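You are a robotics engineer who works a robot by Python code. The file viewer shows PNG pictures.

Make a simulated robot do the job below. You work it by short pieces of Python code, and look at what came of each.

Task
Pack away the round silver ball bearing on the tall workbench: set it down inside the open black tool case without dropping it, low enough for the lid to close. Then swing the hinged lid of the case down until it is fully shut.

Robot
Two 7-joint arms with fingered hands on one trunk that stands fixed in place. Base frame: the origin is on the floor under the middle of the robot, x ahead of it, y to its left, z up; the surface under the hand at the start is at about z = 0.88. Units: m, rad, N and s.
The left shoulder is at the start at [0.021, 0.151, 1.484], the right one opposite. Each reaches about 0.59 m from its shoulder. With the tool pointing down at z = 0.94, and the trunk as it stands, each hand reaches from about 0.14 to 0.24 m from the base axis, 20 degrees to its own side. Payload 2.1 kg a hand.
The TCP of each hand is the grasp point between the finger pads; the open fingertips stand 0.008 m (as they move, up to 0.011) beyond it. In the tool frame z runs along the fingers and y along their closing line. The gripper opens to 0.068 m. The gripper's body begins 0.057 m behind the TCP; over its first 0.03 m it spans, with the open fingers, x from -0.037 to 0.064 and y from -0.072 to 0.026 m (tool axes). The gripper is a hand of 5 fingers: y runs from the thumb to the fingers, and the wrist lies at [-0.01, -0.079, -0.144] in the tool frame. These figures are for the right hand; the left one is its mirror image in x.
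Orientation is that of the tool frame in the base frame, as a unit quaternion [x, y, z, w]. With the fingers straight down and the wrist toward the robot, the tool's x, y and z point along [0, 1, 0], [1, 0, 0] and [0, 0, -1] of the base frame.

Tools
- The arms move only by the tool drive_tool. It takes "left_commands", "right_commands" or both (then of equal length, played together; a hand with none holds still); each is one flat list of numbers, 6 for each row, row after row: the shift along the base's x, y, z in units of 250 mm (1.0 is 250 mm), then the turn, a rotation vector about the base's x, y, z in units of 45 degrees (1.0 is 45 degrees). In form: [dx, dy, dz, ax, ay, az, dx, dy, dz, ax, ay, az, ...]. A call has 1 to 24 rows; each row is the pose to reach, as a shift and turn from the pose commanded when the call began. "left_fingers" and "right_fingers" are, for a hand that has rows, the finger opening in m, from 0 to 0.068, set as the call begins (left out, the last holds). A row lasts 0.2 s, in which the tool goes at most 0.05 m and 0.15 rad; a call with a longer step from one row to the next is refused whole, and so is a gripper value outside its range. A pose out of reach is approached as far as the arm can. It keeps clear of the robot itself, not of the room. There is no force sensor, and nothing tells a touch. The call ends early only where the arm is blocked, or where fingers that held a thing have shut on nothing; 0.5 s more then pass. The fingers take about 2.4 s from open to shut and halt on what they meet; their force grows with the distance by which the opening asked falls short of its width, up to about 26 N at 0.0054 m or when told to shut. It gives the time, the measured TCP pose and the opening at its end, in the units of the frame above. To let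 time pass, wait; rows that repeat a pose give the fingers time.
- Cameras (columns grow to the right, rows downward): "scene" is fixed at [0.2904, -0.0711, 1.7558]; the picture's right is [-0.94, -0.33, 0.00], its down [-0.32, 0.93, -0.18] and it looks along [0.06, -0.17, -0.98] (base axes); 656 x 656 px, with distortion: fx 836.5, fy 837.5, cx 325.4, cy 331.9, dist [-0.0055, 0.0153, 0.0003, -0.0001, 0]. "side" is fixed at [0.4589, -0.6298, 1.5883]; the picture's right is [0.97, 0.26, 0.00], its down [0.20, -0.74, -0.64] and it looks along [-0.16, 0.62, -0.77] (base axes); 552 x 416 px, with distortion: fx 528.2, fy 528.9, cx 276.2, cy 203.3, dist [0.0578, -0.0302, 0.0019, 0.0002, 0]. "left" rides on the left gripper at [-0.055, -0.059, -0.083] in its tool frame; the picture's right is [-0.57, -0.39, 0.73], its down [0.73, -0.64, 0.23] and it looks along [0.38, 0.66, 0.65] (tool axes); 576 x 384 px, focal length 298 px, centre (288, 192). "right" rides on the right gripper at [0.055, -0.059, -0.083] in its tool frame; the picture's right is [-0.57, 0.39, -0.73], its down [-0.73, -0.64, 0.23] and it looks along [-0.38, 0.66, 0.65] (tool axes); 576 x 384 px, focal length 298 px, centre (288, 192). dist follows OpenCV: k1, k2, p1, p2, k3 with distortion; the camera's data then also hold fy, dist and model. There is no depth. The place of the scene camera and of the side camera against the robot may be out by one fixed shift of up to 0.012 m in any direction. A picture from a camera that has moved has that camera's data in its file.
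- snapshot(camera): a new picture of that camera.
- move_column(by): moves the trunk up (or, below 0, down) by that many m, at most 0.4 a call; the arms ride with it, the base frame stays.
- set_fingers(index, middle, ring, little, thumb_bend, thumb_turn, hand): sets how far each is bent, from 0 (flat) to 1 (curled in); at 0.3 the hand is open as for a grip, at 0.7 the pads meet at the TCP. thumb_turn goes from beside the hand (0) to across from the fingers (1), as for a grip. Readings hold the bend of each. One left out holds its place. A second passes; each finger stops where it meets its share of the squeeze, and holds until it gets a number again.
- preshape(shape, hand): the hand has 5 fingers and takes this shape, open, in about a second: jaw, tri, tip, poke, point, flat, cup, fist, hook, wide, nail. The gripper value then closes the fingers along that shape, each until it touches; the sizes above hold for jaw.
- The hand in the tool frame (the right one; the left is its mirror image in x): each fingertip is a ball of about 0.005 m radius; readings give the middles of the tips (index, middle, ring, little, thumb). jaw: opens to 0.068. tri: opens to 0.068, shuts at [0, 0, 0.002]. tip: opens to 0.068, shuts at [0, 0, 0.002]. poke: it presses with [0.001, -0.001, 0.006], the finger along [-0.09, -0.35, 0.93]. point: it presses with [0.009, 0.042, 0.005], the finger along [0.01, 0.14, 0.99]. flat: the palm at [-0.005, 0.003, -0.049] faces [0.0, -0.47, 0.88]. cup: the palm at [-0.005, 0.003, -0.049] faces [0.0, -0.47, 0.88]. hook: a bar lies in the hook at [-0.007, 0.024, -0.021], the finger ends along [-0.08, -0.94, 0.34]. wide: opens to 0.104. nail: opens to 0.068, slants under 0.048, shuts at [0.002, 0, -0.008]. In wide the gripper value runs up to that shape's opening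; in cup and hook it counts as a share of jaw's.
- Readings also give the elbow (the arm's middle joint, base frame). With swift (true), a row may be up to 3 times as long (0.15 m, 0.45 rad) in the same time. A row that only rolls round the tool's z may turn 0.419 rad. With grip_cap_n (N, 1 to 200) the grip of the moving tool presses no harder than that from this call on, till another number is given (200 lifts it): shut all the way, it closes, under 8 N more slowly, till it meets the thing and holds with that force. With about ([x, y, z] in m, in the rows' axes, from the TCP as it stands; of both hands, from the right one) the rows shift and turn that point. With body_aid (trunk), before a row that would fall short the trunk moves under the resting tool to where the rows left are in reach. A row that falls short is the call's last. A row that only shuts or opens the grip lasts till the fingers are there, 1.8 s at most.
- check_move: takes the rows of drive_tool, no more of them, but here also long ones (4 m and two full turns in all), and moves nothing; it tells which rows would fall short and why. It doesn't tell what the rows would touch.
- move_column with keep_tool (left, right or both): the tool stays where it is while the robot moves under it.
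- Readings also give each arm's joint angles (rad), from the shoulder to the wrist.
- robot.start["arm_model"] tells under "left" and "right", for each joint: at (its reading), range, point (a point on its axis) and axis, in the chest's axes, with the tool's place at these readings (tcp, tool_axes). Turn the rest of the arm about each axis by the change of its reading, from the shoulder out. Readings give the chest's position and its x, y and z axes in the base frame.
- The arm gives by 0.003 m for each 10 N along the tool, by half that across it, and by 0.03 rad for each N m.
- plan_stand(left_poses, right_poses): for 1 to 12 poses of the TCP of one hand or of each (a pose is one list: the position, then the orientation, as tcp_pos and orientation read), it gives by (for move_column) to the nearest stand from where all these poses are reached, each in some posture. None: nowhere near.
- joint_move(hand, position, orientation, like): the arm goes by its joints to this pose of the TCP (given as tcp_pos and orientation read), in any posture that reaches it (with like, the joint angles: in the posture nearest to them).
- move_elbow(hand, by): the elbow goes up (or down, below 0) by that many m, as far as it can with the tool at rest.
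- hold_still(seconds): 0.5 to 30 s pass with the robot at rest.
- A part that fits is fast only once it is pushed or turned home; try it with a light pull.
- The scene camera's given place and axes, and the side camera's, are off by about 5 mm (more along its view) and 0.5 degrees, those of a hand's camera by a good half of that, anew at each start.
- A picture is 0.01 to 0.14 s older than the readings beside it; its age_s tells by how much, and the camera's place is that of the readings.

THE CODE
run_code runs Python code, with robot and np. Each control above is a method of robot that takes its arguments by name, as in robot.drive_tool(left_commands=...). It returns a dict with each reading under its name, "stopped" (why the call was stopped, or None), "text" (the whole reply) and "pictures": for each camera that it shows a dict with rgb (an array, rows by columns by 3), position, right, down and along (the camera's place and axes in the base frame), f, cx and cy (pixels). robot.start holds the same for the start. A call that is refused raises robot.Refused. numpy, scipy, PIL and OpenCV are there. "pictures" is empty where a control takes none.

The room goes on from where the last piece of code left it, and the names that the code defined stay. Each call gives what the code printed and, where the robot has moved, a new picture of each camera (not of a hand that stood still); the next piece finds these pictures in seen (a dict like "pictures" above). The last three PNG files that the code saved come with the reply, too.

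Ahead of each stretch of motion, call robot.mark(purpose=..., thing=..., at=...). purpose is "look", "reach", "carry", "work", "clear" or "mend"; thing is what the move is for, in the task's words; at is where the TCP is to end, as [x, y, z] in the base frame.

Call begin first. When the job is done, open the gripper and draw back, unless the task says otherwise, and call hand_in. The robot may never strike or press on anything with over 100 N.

Request:
begin()

```text
The code runs in /workdir/runs/start0.
t: 0.0
left_tcp_pos: [0.2078, -0.0059, 1.1463]
left_orientation: [0.707, 0.707, 0.0, -0.002]
left_opening: 0.0676
left_shape: jaw
left_bend: [0.3, 0.3, 0.3, 0.3, 0.3, 0.97]
left_fingertips: [[-0.0038, 0.0379, 0.0021], [0.0069, 0.0393, 0.0031], [0.0181, 0.0395, 0.0003], [0.0284, 0.0374, -0.0122], [-0.0002, -0.0388, 0.0012]]
left_joint angles: [-0.075, 0.202, -0.979, 2.032, -0.487, -1.454, 0.967]
left_elbow: [0.0176, 0.1753, 1.2626]
right_tcp_pos: [0.2348, -0.2446, 1.1963]
right_orientation: [0.706, 0.708, -0.001, -0.001]
right_opening: 0.0679
right_shape: jaw
right_bend: [0.3, 0.3, 0.3, 0.3, 0.3, 0.97]
right_fingertips: [[0.0041, 0.0386, 0.0014], [-0.0074, 0.0387, 0.003], [-0.0183, 0.0392, -0.0005], [-0.0274, 0.0371, -0.0119], [0.0, -0.0391, 0.0006]]
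right_joint angles: [-0.621, 1.0, 0.12, 2.288, 0.463, -0.942, 0.67]
right_elbow: [-0.0278, -0.3334, 1.3772]
trunk travel left (down, up): [-0.722, 0.181]
chest position: [0.0029, -0.0021, 1.484]
chest axes: [[1.0, -0.0002, -0.0045], [0.0002, 1.0, 0.0016], [0.0045, -0.0016, 1.0]]
at 0 s; pictures: scene, right, left, side
```

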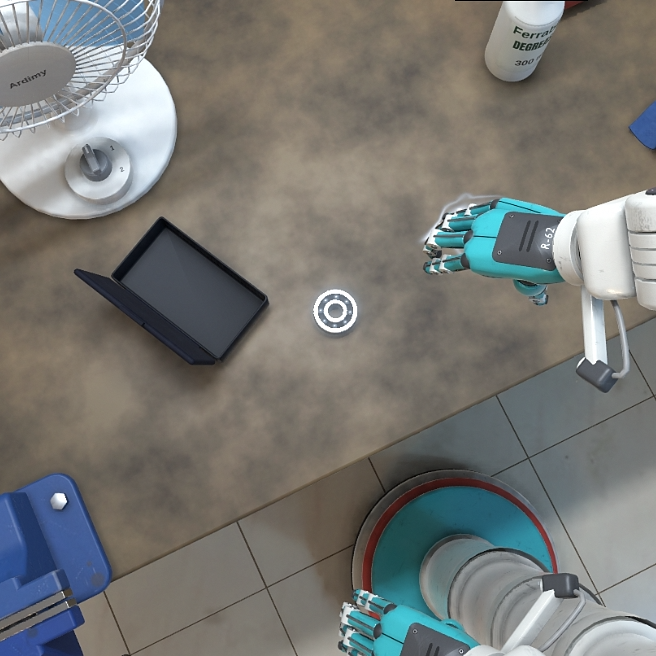

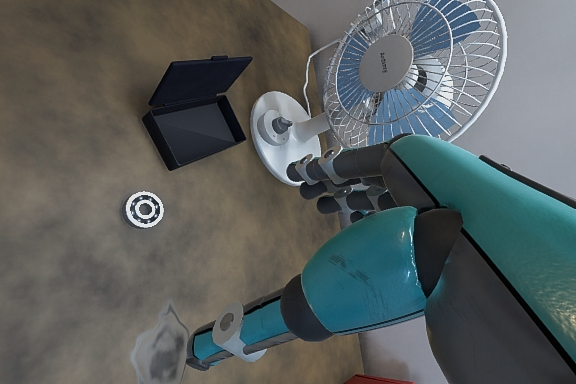

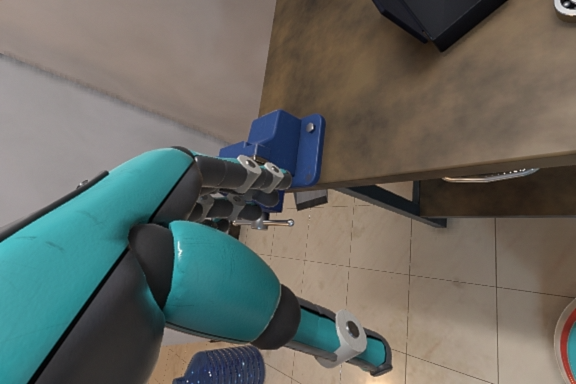

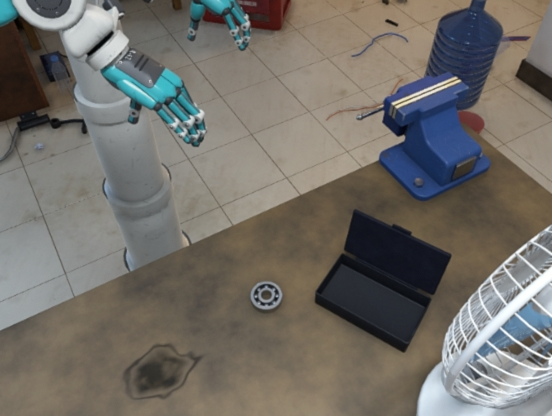

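```python
import numpy as np, cv2, json
from PIL import Image
S=robot.start
print(S.keys())
P=S['pictures']
for k,v in P.items():
    print(k,{a:(b if a!='rgb' else b.shape) for a,b in v.items()})
print(S['arm_model'])
def crop(p,x0,y0,x1,y1,s,name,gamma=1.0):
    im=p['rgb'][y0:y1,x0:x1].astype(np.float32)/255
    im=(im**gamma*255).astype(np.uint8)
    im=cv2.resize(im,None,fx=s,fy=s,interpolation=cv2.INTER_CUBIC)
    Image.fromarray(im).save(name)
crop(P['scene'],60,200,380,380,4,'a.png',0.6)
crop(P['side'],230,190,470,370,5,'b.png',0.6)
crop(P['right'],110,40,270,240,5,'c.png',0.6)
```

```text
dict_keys(['stopped', 'text', 't', 'left_tcp_pos', 'left_orientation', 'left_opening', 'left_shape', 'left_bend', 'left_fingertips', 'left_joint angles', 'left_elbow', 'right_tcp_pos', 'right_orientation', 'right_opening', 'right_shape', 'right_bend', 'right_fingertips', 'right_joint angles', 'right_elbow', 'trunk travel left (down, up)', 'chest position', 'chest axes', 'pictures', 'arm_model'])
scene {'position': array([ 0.2904, -0.0711,  1.7558]), 'right': array([-0.9445, -0.3286,  0.    ]), 'down': array([-0.323 ,  0.9282, -0.1845]), 'along': array([ 0.0606, -0.1743, -0.9828]), 'f': 836.5, 'cx': 325.4, 'cy': 331.9, 'fy': 837.5, 'dist': array([-0.0055,  0.0153,  0.0003, -0.0001,  0.    ]), 'model': 'radial', 'age_s': 0.038, 'rgb': (656, 656, 3)}
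right {'position': array([ 0.1749, -0.1896,  1.2791]), 'right': array([ 0.3888, -0.5658,  0.7271]), 'down': array([-0.6399, -0.7337, -0.2288]), 'along': array([ 0.6629, -0.3763, -0.6473]), 'f': 297.5, 'cx': 288.0, 'cy': 192.0, 'age_s': 0.032, 'rgb': (384, 576, 3)}
left {'position': array([ 0.1505, -0.0615,  1.2304]), 'right': array([-0.3868, -0.566 , -0.728 ]), 'down': array([-0.6414,  0.7324, -0.2286]), 'along': array([ 0.6626,  0.3786, -0.6463]), 'f': 297.5, 'cx': 288.0, 'cy': 192.0, 'age_s': 0.044, 'rgb': (384, 576, 3)}
side {'position': array([ 0.4589, -0.6298,  1.5883]), 'right': array([0.9667, 0.256 , 0.    ]), 'down': array([ 0.1968, -0.7431, -0.6396]), 'along': array([-0.1637,  0.6183, -0.7687]), 'f': 528.2, 'cx': 276.2, 'cy': 203.3, 'fy': 528.9, 'dist': array([ 0.0578, -0.0302,  0.0019,  0.0002,  0.    ]), 'model': 'radial', 'age_s': 0.093, 'rgb': (416, 552, 3)}
{'left': {'at': [-0.07435, 0.20228, -0.97878, 2.03244, -0.48712, -1.45456, 0.96639], 'range': [[-1.15192, 2.96706], [-0.40143, 2.56563], [-2.56563, 2.56563], [0.03491, 2.51327], [-2.86234, 2.86234], [-2.00713, 2.00713], [-3.00197, 3.00197]], 'point': [[0.018, 0.094, 0.0001], [0.018, 0.1532, 0.0], [0.0133, 0.1663, -0.0641], [0.0162, 0.1761, -0.2187], [0.0542, 0.1187, -0.227], [0.1254, 0.0067, -0.1925], [0.1587, 0.0066, -0.2363]], 'axis': [[0.0, -1.0, 0.0016], [0.9973, -0.0001, -0.0728], [0.0714, -0.1993, 0.9773], [-0.8358, -0.5467, -0.0505], [-0.5192, 0.8169, -0.2512], [-0.6549, -0.5692, -0.4971], [-0.6055, 0.0018, 0.7958]], 'slides': [False, False, False, False, False, False, False], 'tcp': [0.2053, -0.0035, -0.336], 'tool_axes': [[0.0002, 1.0, -0.0021], [1.0, -0.0002, 0.0047], [0.0047, -0.0021, -1.0]]}, 'right': {'at': [-0.62151, 0.99938, 0.12008, 2.28743, 0.46321, -0.94248, 0.67038], 'range': [[-1.15192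, 2.96706], [-0.40143, 2.56563], [-2.56563, 2.56563], [0.03491, 2.51327], [-2.86234, 2.86234], [-2.00713, 2.00713], [-3.00197, 3.00197]], 'point': [[0.018, -0.0893, 0.0004], [0.018, -0.1485, 0.0005], [-0.0026, -0.2037, -0.0283], [-0.0287, -0.334, -0.1079], [0.0352, -0.3187, -0.13], [0.1531, -0.2497, -0.1417], [0.1864, -0.2498, -0.1854]], 'axis': [[0.0, -1.0, 0.0016], [-0.8138, 0.0009, 0.5812], [-0.3143, -0.8419, -0.4387], [0.3878, -0.5357, 0.7501], [0.8598, 0.5035, -0.0849], [0.4954, -0.7821, 0.3781], [0.6056, -0.0011, -0.7958]], 'slides': [False, False, False, False, False, False, False], 'tcp': [0.233, -0.24, -0.2852], 'tool_axes': [[-0.0012, 1.0, -0.0023], [1.0, 0.0012, 0.0047], [0.0047, -0.0023, -1.0]]}}
at 0 s; pictures: a.png, b.png, c.png
```

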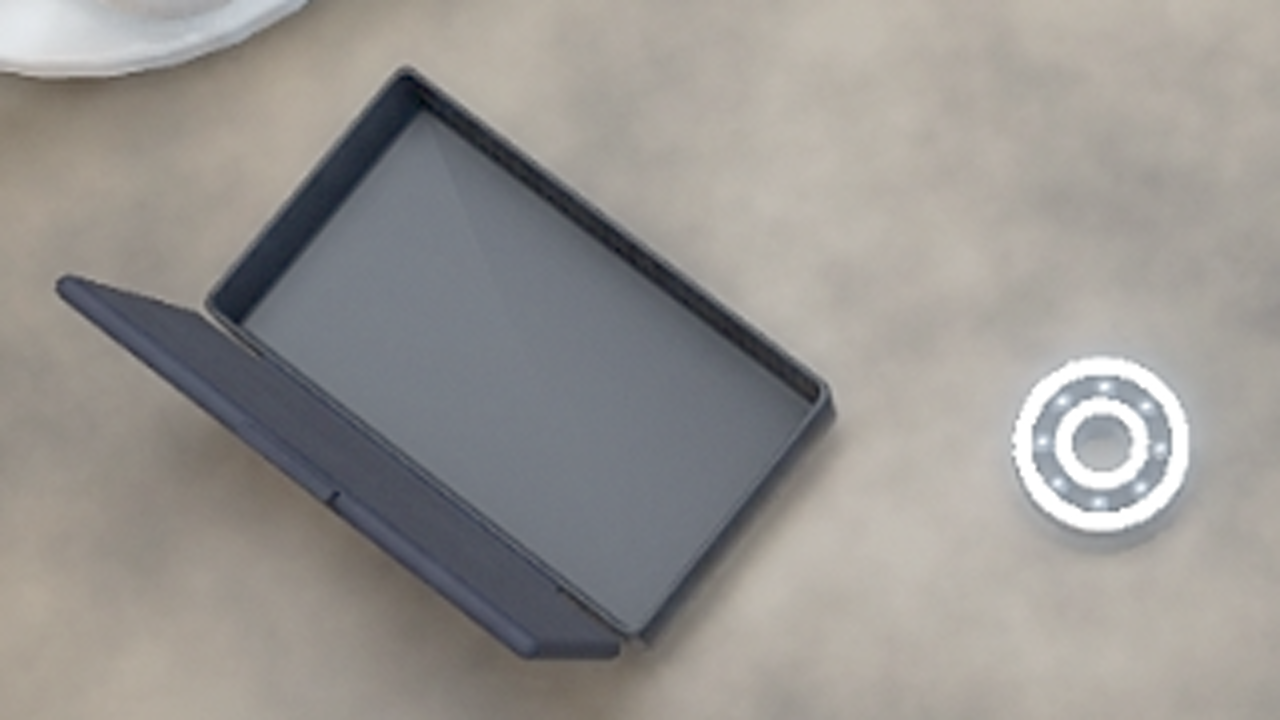

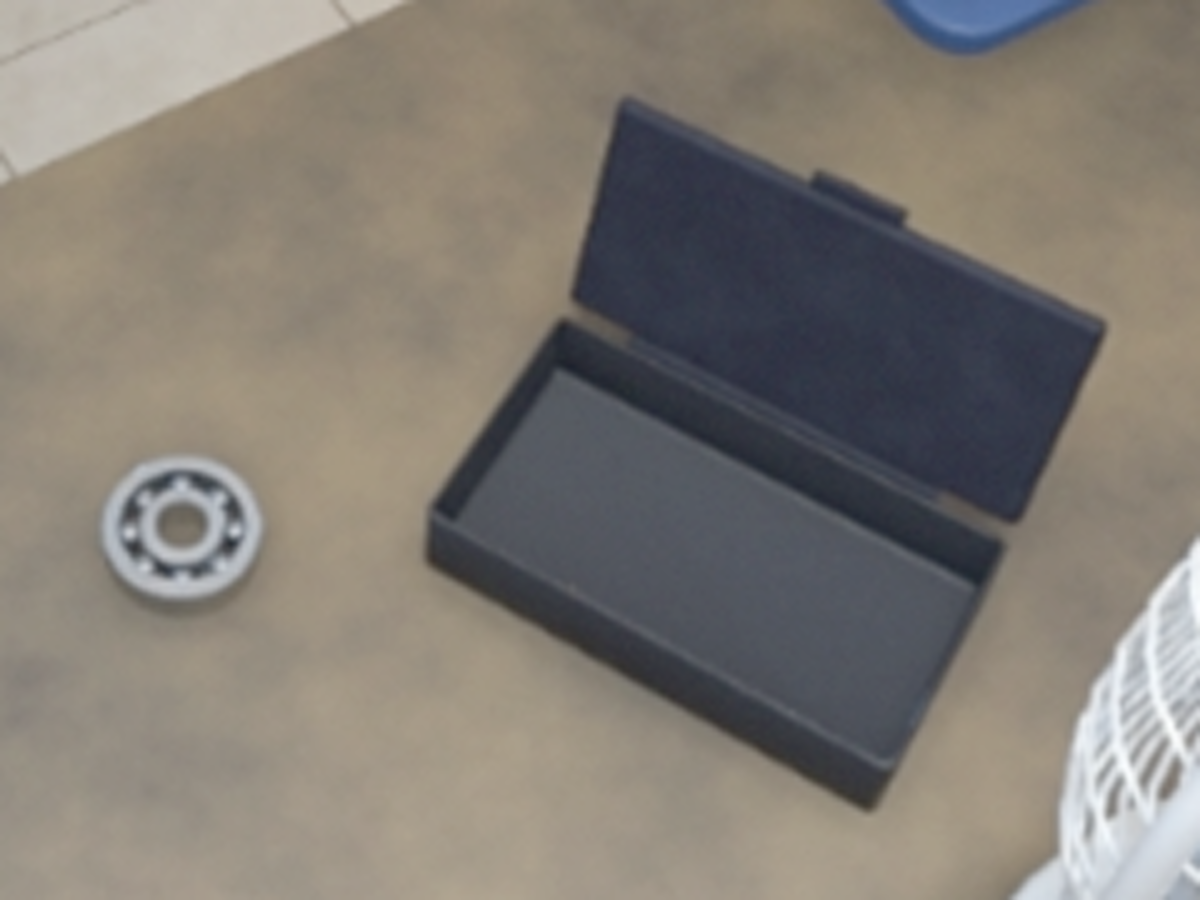

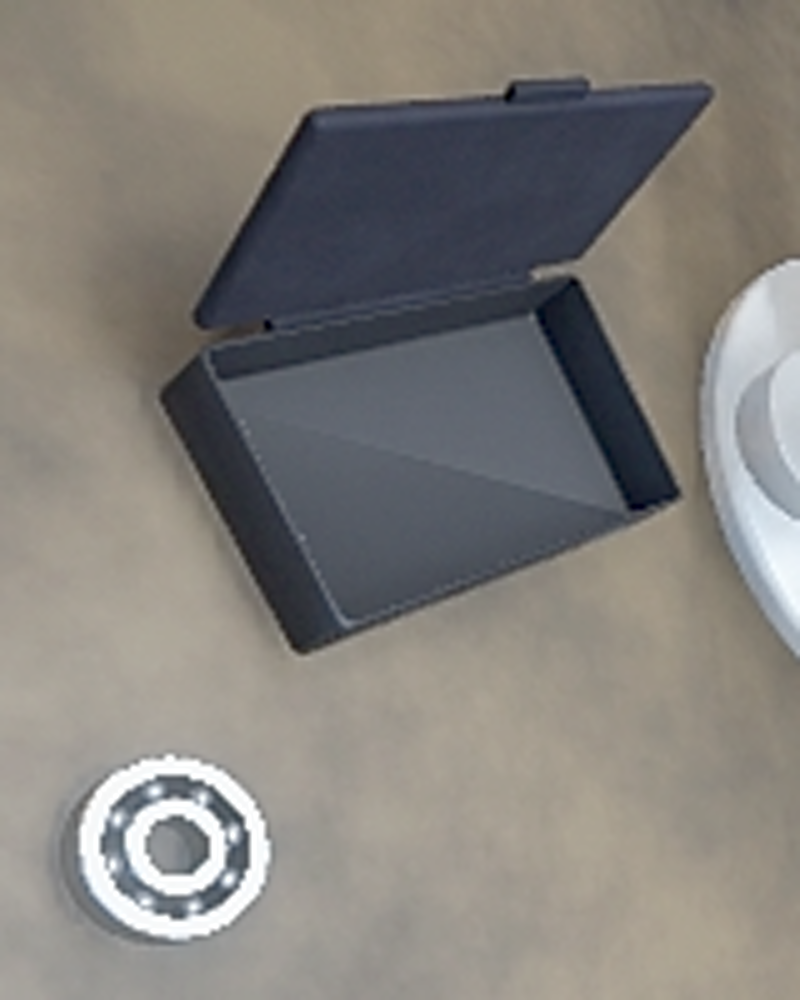

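```python
from scipy.spatial.transform import Rotation as Rot
np.set_printoptions(precision=4,suppress=True,linewidth=160)
def K(p): return np.array([[p['f'],0,p['cx']],[0,p.get('fy',p['f']),p['cy']],[0,0,1.]])
def Rc(p):
    R=np.array([p['right'],p['down'],p['along']],float)
    u,_,vt=np.linalg.svd(R); return u@vt
def ray(p,uv):
    d=np.array(p.get('dist',np.zeros(5)),float)
    n=cv2.undistortPoints(np.array([[uv]],float),K(p),d)[0,0]
    v=Rc(p).T@np.array([n[0],n[1],1.]); return np.array(p['position'],float),v/np.linalg.norm(v)
def proj(p,X):
    X=np.atleast_2d(np.array(X,float)); c=(X-p['position'])@Rc(p).T
    d=np.array(p.get('dist',np.zeros(5)),float)
    return cv2.projectPoints(c,np.zeros(3),np.zeros(3),K(p),d)[0][:,0]
def onz(p,uv,z):
    o,v=ray(p,uv); return o+v*(z-o[2])/v[2]
def tri(obs):
    A=np.zeros((3,3));b=np.zeros(3)
    for p,uv in obs:
        o,v=ray(p,uv);M=np.eye(3)-np.outer(v,v);A+=M;b+=M@o
    X=np.linalg.solve(A,b)
    return X,[np.round(proj(p,X)[0]-uv,1) for p,uv in obs]
sa=lambda x,y:(60+(x+.5)/4-.5,200+(y+.5)/4-.5)
sb=lambda x,y:(230+(x+.5)/5-.5,190+(y+.5)/5-.5)
sc=lambda x,y:(110+(x+.5)/5-.5,40+(y+.5)/5-.5)
pts={'bear':[(1101,443),(182,527),(175,847)],
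'rimFN':[(830,387),(432,515),(343,626)],
'rimFF':[(405,66),(888,768),(682,495)],
'rimHF':[(205,303),(1004,542),(577,277)],
'rimHN':[(635,641),(563,317),(205,348)],
'lidN':[(525,655),(626,99),(312,111)],
'lidF':[(58,284),(1105,323),(713,87)],
'botFN':[(835,415),(428,560),(300,655)],
'floorHF':[(243,325),(978,585),(535,312)],
}
for k,(a,b,c) in pts.items():
    o=[(P['scene'],sa(*a)),(P['side'],sb(*b)),(P['right'],sc(*c))]
    print(k,*tri(o),'|',tri(o[:2])[0],tri([o[0],o[2]])[0],tri(o[1:])[0])
```

```text
bear [ 0.3418 -0.247   0.8946] [array([-0.7,  1.6]), array([ 0. , -0.2]), array([1.2, 1.2])] | [ 0.3419 -0.2484  0.8964] [ 0.3412 -0.2464  0.8972] [ 0.3421 -0.2457  0.8927]
rimFN [ 0.4129 -0.2336  0.9108] [array([-1.9,  2.1]), array([-0.8, -0.2]), array([1.5, 1.4])] | [ 0.4129 -0.2356  0.9133] [ 0.4107 -0.233   0.9152] [ 0.4142 -0.2315  0.9079]
rimFF [ 0.5486 -0.2781  0.9121] [array([-2.4,  1.9]), array([-0.8, -0.5]), array([1. , 1.6])] | [ 0.5479 -0.2801  0.9142] [ 0.5453 -0.2768  0.9167] [ 0.5507 -0.2761  0.9095]
rimHF [ 0.5735 -0.201   0.9128] [array([-1.9,  2.2]), array([-1., -0.]), array([1.2, 1.1])] | [ 0.5729 -0.2031  0.9158] [ 0.571  -0.2008  0.9153] [ 0.5755 -0.1986  0.91  ]
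rimHN [ 0.4375 -0.156   0.9129] [array([-2. ,  0.8]), array([-0.7, -0.5]), array([0.7, 1.5])] | [ 0.4373 -0.1571  0.9128] [ 0.4344 -0.1557  0.9191] [ 0.4391 -0.1544  0.9109]
lidN [ 0.4445 -0.1355  0.9965] [array([-1.2,  1.9]), array([-0.5, -0.3]), array([1.5, 1.6])] | [ 0.4446 -0.1372  0.9978] [ 0.4429 -0.1355  0.9988] [ 0.4455 -0.1334  0.9944]
lidF [ 0.5796 -0.1809  0.9978] [array([-2.4,  1.9]), array([-1.3, -0. ]), array([1.1, 1.2])] | [ 0.5792 -0.1828  0.9999] [ 0.5768 -0.1808  1.0001] [ 0.5819 -0.1786  0.9957]
botFN [ 0.4131 -0.2333  0.8837] [array([-1.6,  1.1]), array([-0.8, -0.1]), array([0.8, 0.7])] | [ 0.4131 -0.2344  0.8851] [ 0.411  -0.2328  0.8877] [ 0.4142 -0.232   0.8818]
floorHF [ 0.5705 -0.2022  0.8891] [array([-2.7,  1.9]), array([-1.4, -0.2]), array([1.2, 1.4])] | [ 0.57   -0.2044  0.8917] [ 0.5663 -0.2017  0.8942] [ 0.5734 -0.1996  0.8857]
at 0 s; pictures: none, as the robot has not moved
```

```python
print('fan hub',tri([(P['scene'],(28,78)),(P['right'],(384,63))]))
print('fan knob',tri([(P['scene'],(93,160)),(P['right'],(284,125))]))
for uv in [(110,581),(238,519),(369,455),(497,393),(580,353)]: print('edge',onz(P['scene'],uv,0.88))
for uv in [(0,330),(190,244),(378,162)]: print('edge side',onz(P['side'],uv,0.88))
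print('bottle base',onz(P['scene'],(510,58),0.88),'blue',onz(P['scene'],(630,128),0.88))
print('vise',onz(P['scene'],(70,475),0.89),onz(P['scene'],(110,580),0.89))
R0=Rot.from_matrix(np.array([[0,1,0],[1,0,0],[0,0,-1.]]).T)
def ori(yaw=0,pitch=0,roll=0):
    # yaw about base z; pitch>0: fingers point forward; roll about closing line
    return Rot.from_euler('z',yaw,degrees=True)*Rot.from_euler('y',-pitch,degrees=True)*Rot.from_euler('x',roll,degrees=True)*R0
def pose(p,R): return [float(x) for x in list(p)+list(R.as_quat())]
for yaw in (-18,0,15,30):
    for pc in ([0.493,-0.217,0.893],[0.474,-0.214,0.893]):
        r=robot.plan_stand(right_poses=[pose([0.342,-0.247,0.89],ori(yaw)),pose(pc,ori(yaw)),pose(np.array(pc)+[0,0,0.06],ori(yaw))])
        print(yaw,pc,r['text'])
crop(P['scene'],400,150,656,410,4,'a.png',0.8)
crop(P['side'],0,0,280,180,4,'b.png',0.8)
```

```text
fan hub (array([ 0.6133, -0.2905,  1.1506]), [array([-1. ,  2.2]), array([0.9, 1. ])])
fan knob (array([ 0.6275, -0.3062,  0.9376]), [array([-0.6,  1.6]), array([0.7, 0.7])])
edge [0.4658 0.0863 0.88  ]
edge [ 0.3649 -0.0134  0.88  ]
edge [ 0.2591 -0.1188  0.88  ]
edge [ 0.1526 -0.224   0.88  ]
edge [ 0.0819 -0.2937  0.88  ]
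edge side [-0.015  -0.3895  0.88  ]
edge side [ 0.1938 -0.1798  0.88  ]
edge side [0.4656 0.0851 0.88  ]
bottle base [ 0.2503 -0.594   0.88  ] blue [ 0.0991 -0.5569  0.88  ]
vise [0.5412 0.0012 0.89  ] [0.4641 0.0836 0.89  ]
-18 [0.493, -0.217, 0.893] by: -0.4
-18 [0.474, -0.214, 0.893] by: -0.4
0 [0.493, -0.217, 0.893] by: -0.4
0 [0.474, -0.214, 0.893] by: -0.4
15 [0.493, -0.217, 0.893] by: -0.4
15 [0.474, -0.214, 0.893] by: -0.4
30 [0.493, -0.217, 0.893] by: None
30 [0.474, -0.214, 0.893] by: -0.4
at 0 s; pictures: scene, side, a.png, b.png
```

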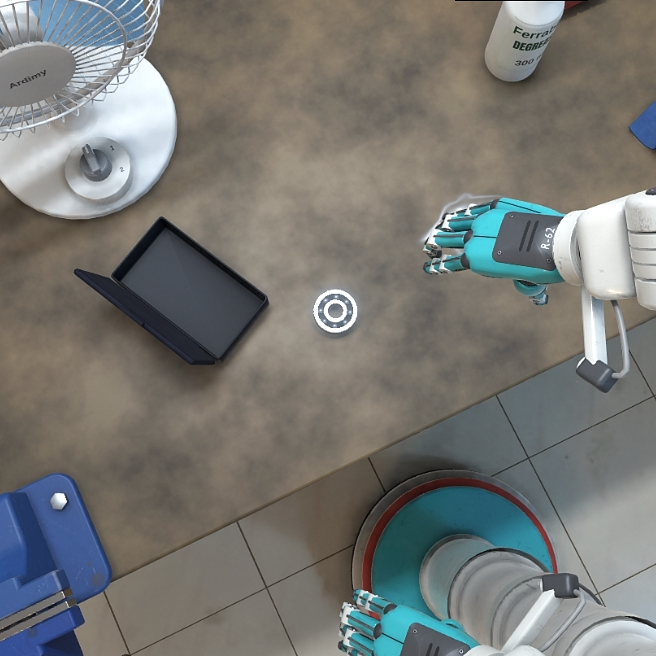

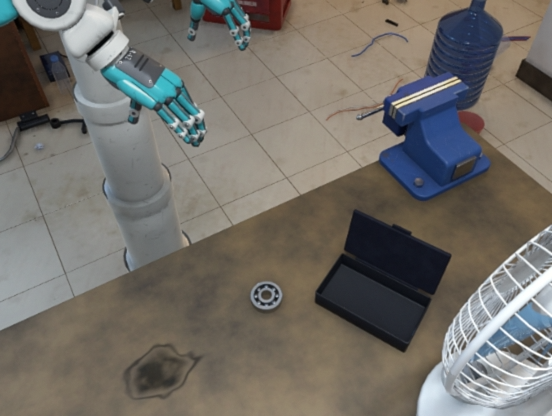

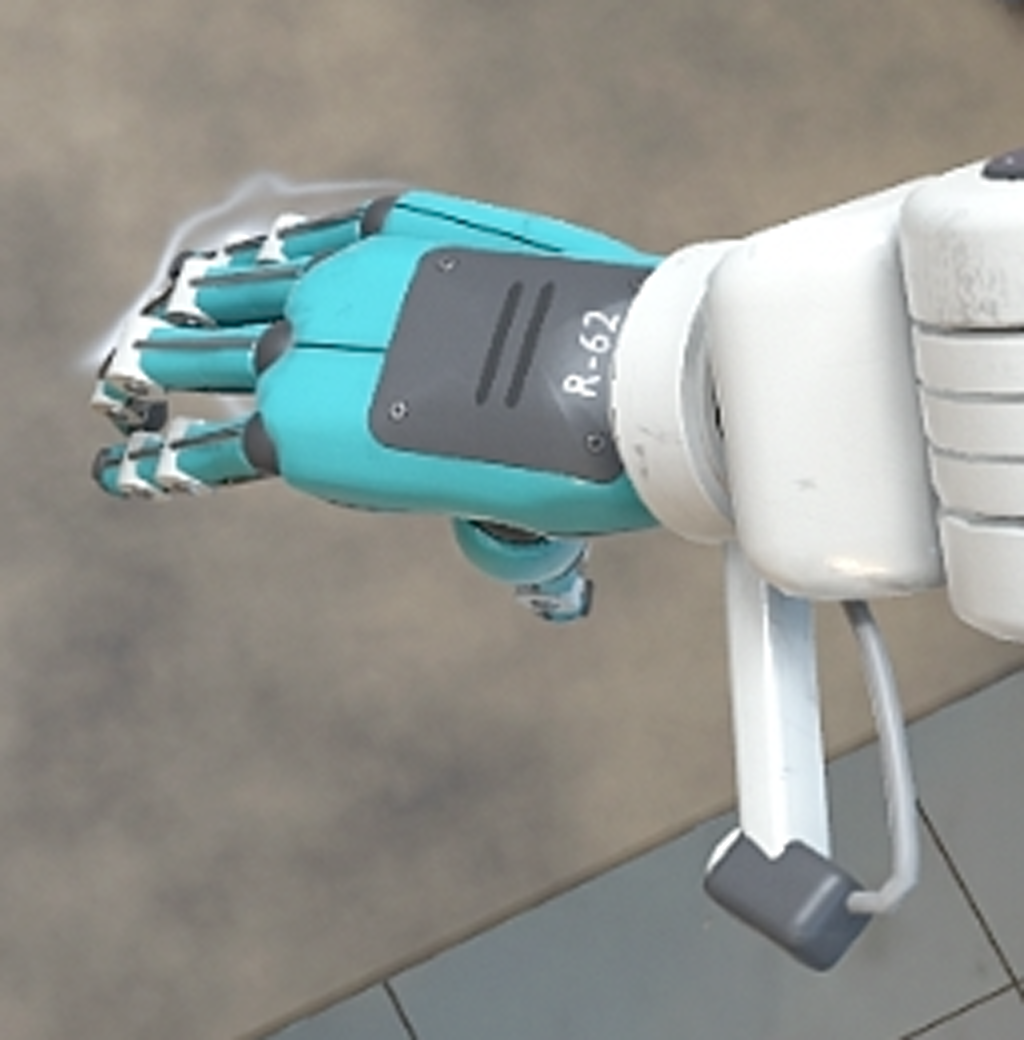

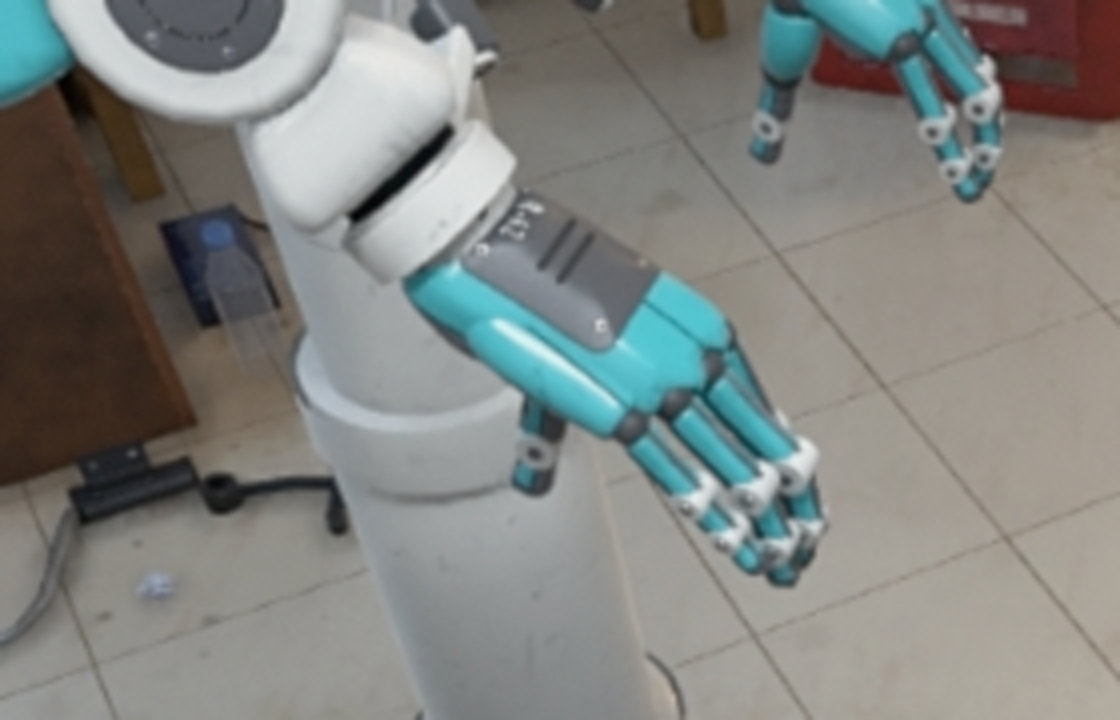

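```python
from scipy.optimize import least_squares
AM=S['arm_model']['right']
def fk(q,chest):
    T=np.eye(4);pts=[]
    for i in range(7):
        a=np.array(AM['axis'][i]);a/=np.linalg.norm(a);p=np.array(AM['point'][i])
        pts.append(T[:3,:3]@p+T[:3,3])
        R=Rot.from_rotvec(a*(q[i]-AM['at'][i])).as_matrix()
        M=np.eye(4);M[:3,:3]=R;M[:3,3]=p-R@p;T=T@M
    C=np.array(S['chest axes']).T
    tcp=C@(T[:3,:3]@np.array(AM['tcp'])+T[:3,3])+chest
    Rt=C@T[:3,:3]@np.array(AM['tool_axes']).T
    return tcp,Rt,np.array(pts)@C.T+chest
ch0=np.array(S['chest position'])
q0=np.array(S['right_joint angles'])
print(fk(q0,ch0))
for e in (0.035,0.2,0.4,0.6,0.8,1.0,1.5,2,2.5):
    q=q0.copy();q[3]=e;pp=fk(q,ch0)[2];print(e,np.linalg.norm(pp[5]-pp[1]))
lo,hi=np.array(AM['range']).T
def ik(p,R,chest,qi):
    def f(q):
        t,Rt,_=fk(q,chest)
        return np.r_[(t-p)*100,Rot.from_matrix(Rt@R.as_matrix().T).as_rotvec()*20,(q-qi)*0.1]
    r=least_squares(f,np.clip(qi,lo+1e-3,hi-1e-3),bounds=(lo,hi));return r.x,np.linalg.norm(r.fun[:3])/100
for by in (-0.3,-0.35,-0.4):
    q=q0
    for p in ([0.342,-0.247,0.95],[0.342,-0.247,0.892],[0.481,-0.215,0.95],[0.481,-0.215,0.893],[0.49,-0.12,0.99],[0.475,-0.25,0.92]):
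        q,e=ik(np.array(p),ori(8),ch0+[0,0,by],q);print(by,p,q,round(e,4),fk(q,ch0+[0,0,by])[2][3])
r=robot.check_move(right_commands=[0.4,0,0,0,0,8/45]);print(r)
```

```text
(array([ 0.2348, -0.2416,  1.1976]), array([[-0.0023,  1.    ,  0.0014],
       [ 1.    ,  0.0023, -0.0011],
       [-0.0011,  0.0014, -1.    ]]), array([[ 0.0209, -0.0914,  1.4842],
       [ 0.0209, -0.1506,  1.4842],
       [ 0.0002, -0.2058,  1.4554],
       [-0.0262, -0.336 ,  1.3758],
       [ 0.0376, -0.3206,  1.3534],
       [ 0.1554, -0.2515,  1.3414],
       [ 0.1885, -0.2515,  1.2976]]))
0.035 0.42085616575007495
0.2 0.4230048525021859
0.4 0.4217577278812515
0.6 0.4163031988145087
0.8 0.4066960102937013
1.0 0.3930326354802245
1.5 0.34212642970275314
2 0.27002906863239895
2.5 0.18131783747773395
-0.3 [0.342, -0.247, 0.95] [ 0.2024  0.9078 -0.1598  1.9034  0.82   -1.2102  0.2387] 0.0 [ 0.0726 -0.3203  1.0542]
-0.3 [0.342, -0.247, 0.892] [ 0.134   0.818  -0.2225  1.7483  0.7289 -1.0199  0.1665] 0.0 [ 0.0654 -0.3062  1.0353]
-0.3 [0.481, -0.215, 0.95] [ 0.9556  0.406  -0.4164  0.8654  0.6535 -1.0813 -0.1263] 0.0 [ 0.2011 -0.2275  1.0844]
-0.3 [0.481, -0.215, 0.893] [ 0.976   0.31   -0.4091  0.5142  0.6935 -0.817  -0.3012] 0.0 [ 0.2084 -0.2076  1.0846]
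-0.3 [0.49, -0.12, 0.99] [ 1.0411  0.2068 -0.4953  0.969   0.4621 -1.2384  0.1454] 0.0 [ 0.2184 -0.1837  1.0935]
-0.3 [0.475, -0.25, 0.92] [ 0.951   0.4181 -0.338   0.6646  0.7152 -0.9568 -0.3361] 0.0 [ 0.1997 -0.2316  1.0851]
-0.35 [0.342, -0.247, 0.95] [ 0.3245  0.9636 -0.1264  1.977   0.9173 -1.3746  0.281 ] 0.0 [ 0.0849 -0.3281  1.0214]
-0.35 [0.342, -0.247, 0.892] [ 0.1887  0.8965 -0.1672  1.8863  0.8055 -1.1844  0.23  ] 0.0 [ 0.0712 -0.3186  1.0015]
-0.35 [0.481, -0.215, 0.95] [ 1.0324  0.446  -0.4248  0.9813  0.6679 -1.2459 -0.067 ] 0.0 [ 0.2055 -0.2354  1.0501]
-0.35 [0.481, -0.215, 0.893] [ 0.9526  0.4036 -0.431   0.8394  0.6645 -1.0509 -0.1328] 0.0 [ 0.201  -0.2266  1.0335]
-0.35 [0.49, -0.12, 0.99] [ 1.1567  0.228  -0.5188  1.0107  0.516  -1.3727  0.1708] 0.0 [ 0.2269 -0.1877  1.0669]
-0.35 [0.475, -0.25, 0.92] [ 0.9796  0.4889 -0.3689  0.876   0.7193 -1.1433 -0.2125] 0.0 [ 0.1974 -0.2451  1.0434]
-0.4 [0.342, -0.247, 0.95] [-0.671   1.866   0.5725  1.9943  1.3679 -0.8024  0.6196] 0.0 [ 0.0853 -0.3556  1.1307]
-0.4 [0.342, -0.247, 0.892] [-0.9102  1.8984  0.5594  1.9688  1.1194 -0.6147  0.8041] 0.0 [ 0.0996 -0.3531  1.1179]
-0.4 [0.481, -0.215, 0.95] [-1.1519  2.5656  0.6922  1.0484  2.1507 -0.5941  0.1113] 0.0026 [ 0.2044 -0.2561  1.1438]
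-0.4 [0.481, -0.215, 0.893] [-1.1519  2.5656  0.4879  1.2305  2.0929 -0.3078  0.266 ] 0.02 [ 0.2034 -0.2597  1.1403]
-0.4 [0.49, -0.12, 0.99] [-1.1519  2.5656  1.0579  1.2966  1.5946 -0.7813  0.6454] 0.0233 [ 0.2044 -0.2511  1.1516]
-0.4 [0.475, -0.25, 0.92] [-1.1519  2.5656  0.4474  1.0354  2.5442 -0.4466 -0.2002] 0.0047 [ 0.2031 -0.2604  1.1396]
{'stopped': None, 'text': 'every row is in reach\nright fingertips at the last pose, as now bent (base frame): [[0.372, -0.233, 1.195], [0.374, -0.244, 1.194], [0.376, -0.255, 1.197], [0.375, -0.265, 1.209], [0.296, -0.248, 1.196]]', 'every row is in reach': '', 'right fingertips at the last pose, as now bent (base frame)': [[0.372, -0.233, 1.195], [0.374, -0.244, 1.194], [0.376, -0.255, 1.197], [0.375, -0.265, 1.209], [0.296, -0.248, 1.196]], 'pictures': {}}
at 0 s; pictures: scene, side
```

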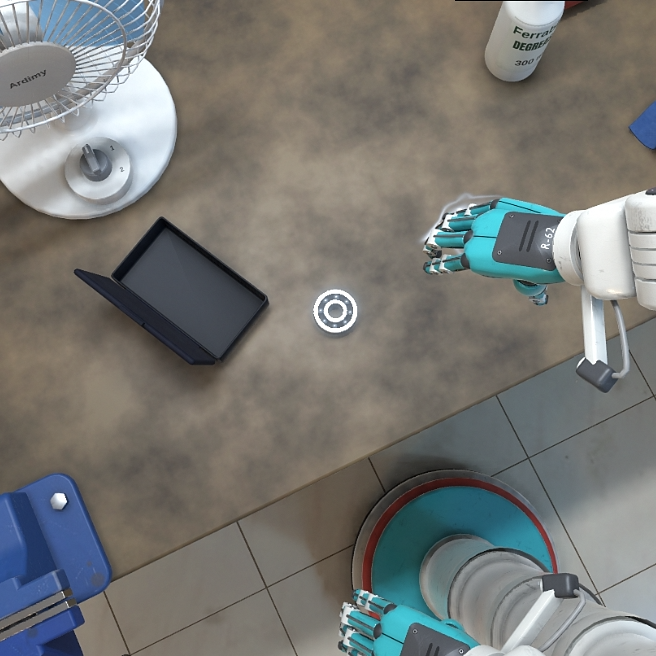

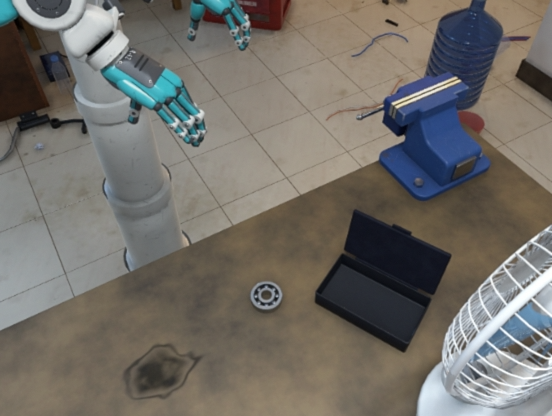

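```python
robot.mark(purpose="reach",thing="round silver ball bearing",at=[0.342,-0.247,0.893])
r=robot.move_column(by=-0.18);print(r['text'])
L=[(S,P)]
def snap():
    d={}
    for c in ('scene','side','right'):
        s=robot.snapshot(camera=c);d[c]=s['pictures'][c]
    return d
L.append((r,snap()))
```

```text
t: 2.7
left_tcp_pos: [0.2081, -0.0074, 0.9671]
left_orientation: [0.708, 0.706, 0.0, -0.002]
left_opening: 0.0676
left_shape: jaw
left_bend: [0.3, 0.3, 0.3, 0.3, 0.3, 0.97]
left_fingertips: [[-0.0038, 0.0379, 0.0021], [0.0069, 0.0393, 0.0031], [0.0181, 0.0395, 0.0003], [0.0284, 0.0374, -0.0122], [-0.0002, -0.0388, 0.0012]]
left_joint angles: [-0.07, 0.202, -0.986, 2.047, -0.503, -1.463, 0.965]
left_elbow: [0.0201, 0.1732, 1.0857]
right_tcp_pos: [0.236, -0.2439, 1.0169]
right_orientation: [0.707, 0.707, 0.0, -0.002]
right_opening: 0.0679
right_shape: jaw
right_bend: [0.3, 0.3, 0.3, 0.3, 0.3, 0.97]
right_fingertips: [[0.0041, 0.0386, 0.0014], [-0.0074, 0.0387, 0.003], [-0.0183, 0.0392, -0.0005], [-0.0274, 0.0371, -0.0119], [0.0, -0.0391, 0.0006]]
right_joint angles: [-0.595, 0.831, 0.206, 2.306, 0.506, -1.021, 0.478]
right_elbow: [-0.0368, -0.3158, 1.1722]
trunk travel left (down, up): [-0.542, 0.361]
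chest position: [0.0062, -0.0017, 1.3035]
chest axes: [[0.9997, 0.0, -0.0249], [0.0, 1.0, 0.0015], [0.0249, -0.0015, 0.9997]]
at 3 s; pictures: scene, right, left, side
```

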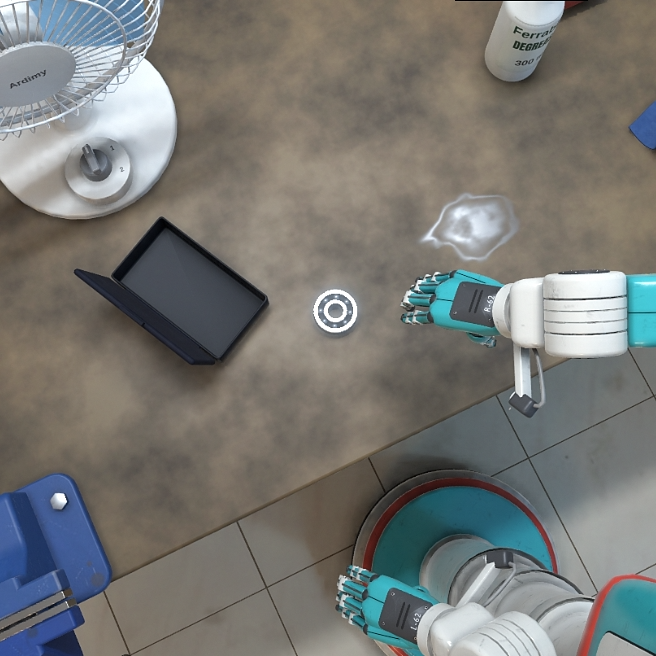

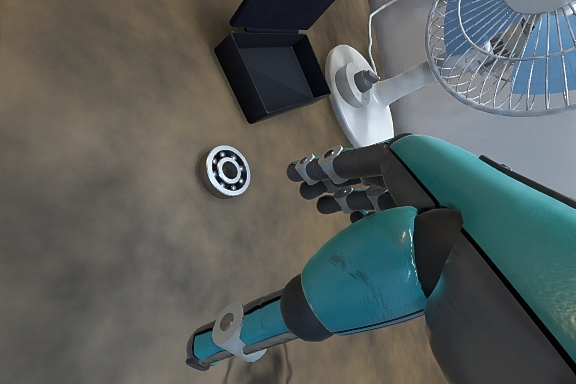

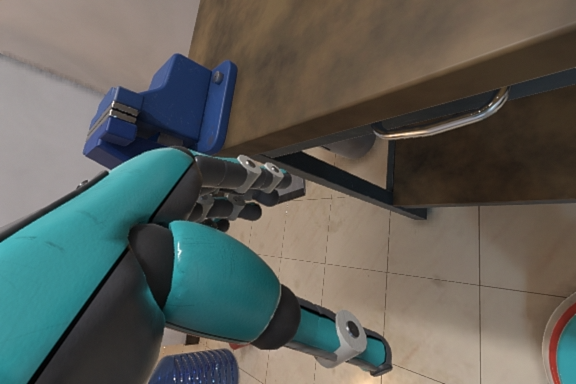

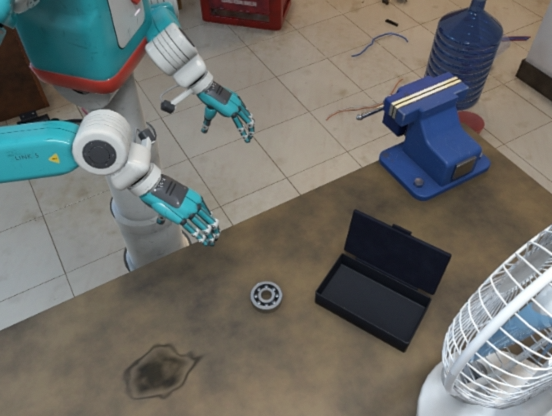

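```python
def cur(r): return np.array(r['right_tcp_pos']),Rot.from_quat(r['right_orientation'])
def rows(p0,Rr0,way):
    out=[]
    for p,R in way:
        out+=list((np.array(p)-p0)/0.25)+list((R*Rr0.inv()).as_rotvec()/(np.pi/4))
    return [float(x) for x in out]
def slerp(Ra,Rb,s): return Rot.from_rotvec((Rb*Ra.inv()).as_rotvec()*s)*Ra
def bez(pts,s):
    pts=[np.array(p,float) for p in pts]
    while len(pts)>1: pts=[a+(b-a)*s for a,b in zip(pts,pts[1:])]
    return pts[0]
def ease(n): 
    t=np.arange(1,n+1)/n; return 0.4*t+0.6*(3*t*t-2*t**3)
def show(r):
    for k in ('stopped','t','right_tcp_pos','right_orientation','right_opening','right_shape','right_bend','right_fingertips','right_joint angles','right_elbow','left_tcp_pos','chest position'): print(k,r.get(k))
p0,Rr0=cur(r)
tgt=np.array([0.341,-0.246,0.935])
way=[(bez([p0,[0.32,-0.246,0.99],tgt],s),slerp(Rr0,ori(8),s)) for s in ease(6)]
r=robot.drive_tool(right_commands=rows(p0,Rr0,way));show(r)
if not r['stopped']:
    r=robot.move_column(by=-0.16,keep_tool='right');print(r['text'])
L.append((r,snap()))
```

```text
stopped None
t 5.1
right_tcp_pos [0.3389, -0.2443, 0.9339]
right_orientation [0.655, 0.755, -0.002, 0.002]
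right_opening 0.0679
right_shape jaw
right_bend [0.3, 0.3, 0.3, 0.3, 0.3, 0.97]
right_fingertips [[0.0041, 0.0386, 0.0014], [-0.0074, 0.0387, 0.003], [-0.0183, 0.0392, -0.0005], [-0.0274, 0.0371, -0.0119], [0.0, -0.0391, 0.0006]]
right_joint angles [0.117, 0.695, -0.323, 1.487, 0.648, -0.747, 0.079]
right_elbow [0.0655, -0.2837, 1.1326]
left_tcp_pos [0.2076, -0.0071, 0.9663]
chest position [0.008, -0.0031, 1.3039]
t: 8.0
left_tcp_pos: [0.2072, -0.0053, 0.8054]
left_orientation: [0.707, 0.707, 0.0, -0.002]
left_opening: 0.0676
left_shape: jaw
left_bend: [0.3, 0.3, 0.3, 0.3, 0.3, 0.97]
left_fingertips: [[-0.0038, 0.0379, 0.0021], [0.0069, 0.0393, 0.0031], [0.0181, 0.0395, 0.0003], [0.0284, 0.0374, -0.0122], [-0.0002, -0.0388, 0.0012]]
left_joint angles: [-0.045, 0.223, -1.019, 2.077, -0.531, -1.478, 0.993]
left_elbow: [0.0229, 0.1809, 0.9255]
right_tcp_pos: [0.3393, -0.2447, 0.9362]
right_orientation: [0.656, 0.755, -0.002, 0.002]
right_opening: 0.0679
right_shape: jaw
right_bend: [0.3, 0.3, 0.3, 0.3, 0.3, 0.97]
right_fingertips: [[0.0041, 0.0386, 0.0014], [-0.0074, 0.0387, 0.003], [-0.0183, 0.0392, -0.0005], [-0.0274, 0.0371, -0.0119], [0.0, -0.0391, 0.0006]]
right_joint angles: [0.201, 1.005, -0.077, 2.075, 0.876, -1.279, 0.34]
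right_elbow: [0.0746, -0.3372, 1.0265]
trunk travel left (down, up): [-0.382, 0.521]
chest position: [0.019, -0.0021, 1.1426]
chest axes: [[0.9974, 0.0001, -0.0723], [0.0, 1.0, 0.0016], [0.0723, -0.0016, 0.9974]]
at 8 s; pictures: scene, right, left, side
```

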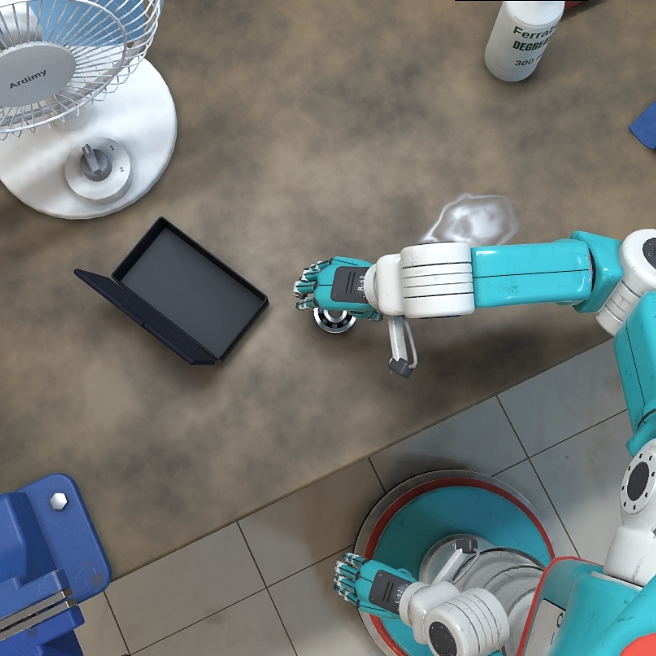

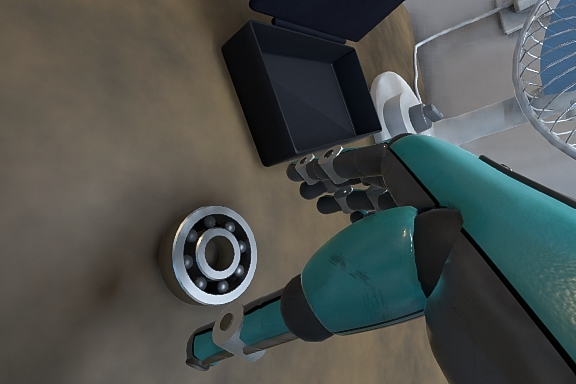

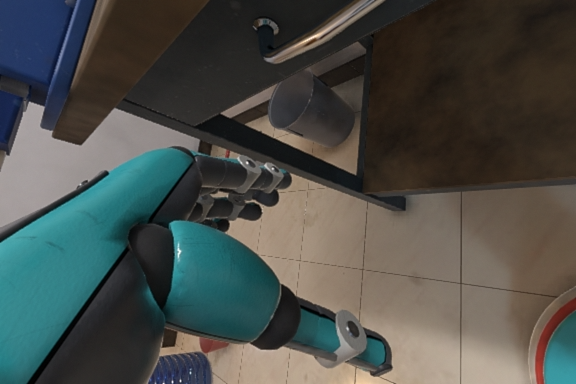

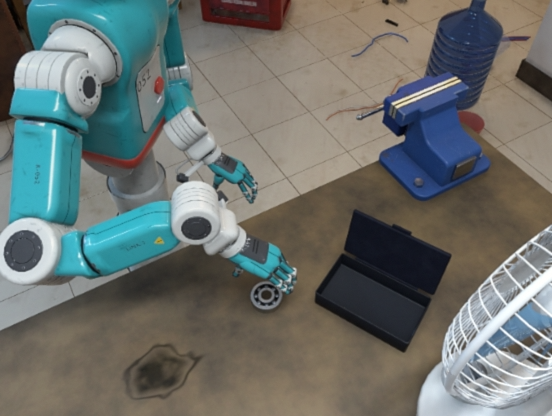

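```python
P1=L[1][1];P2=L[2][1]
crop(P2['right'],140,190,300,380,6,'a.png',0.7)
crop(P2['right'],210,0,400,220,5,'b.png',0.5)
crop(P1['right'],180,0,350,210,5,'c.png',0.5)
p,R=cur(r)
tips=R.apply(np.array(r['right_fingertips']))+p
print(proj(P2['right'],tips))
print(R.inv().apply(P2['right']['position']-p))
for rr,PP in L:
    p,R=cur(rr);print(R.inv().apply(PP['right']['position']-p),R.inv().apply(Rc(PP['right'])))
```

```text
[[299.4554 178.0297]
 [310.2322 196.6661]
 [328.1415 210.595 ]
 [356.4939 222.6787]
 [213.9312 348.8261]]
[ 0.0542 -0.0593 -0.0824]
[ 0.0552 -0.06   -0.0826] [[-0.5669  0.3851 -0.7282]
 [-0.7318 -0.6413  0.2306]
 [-0.3782  0.6637  0.6454]]
[ 0.0549 -0.0597 -0.0834] [[-0.565   0.3872 -0.7286]
 [-0.7337 -0.6397  0.2289]
 [-0.3775  0.6639  0.6455]]
[ 0.0542 -0.0593 -0.0824] [[-0.5677  0.3859 -0.7272]
 [-0.7324 -0.6401  0.2321]
 [-0.3759  0.6643  0.646 ]]
at 8 s; pictures: a.png, b.png, c.png
```

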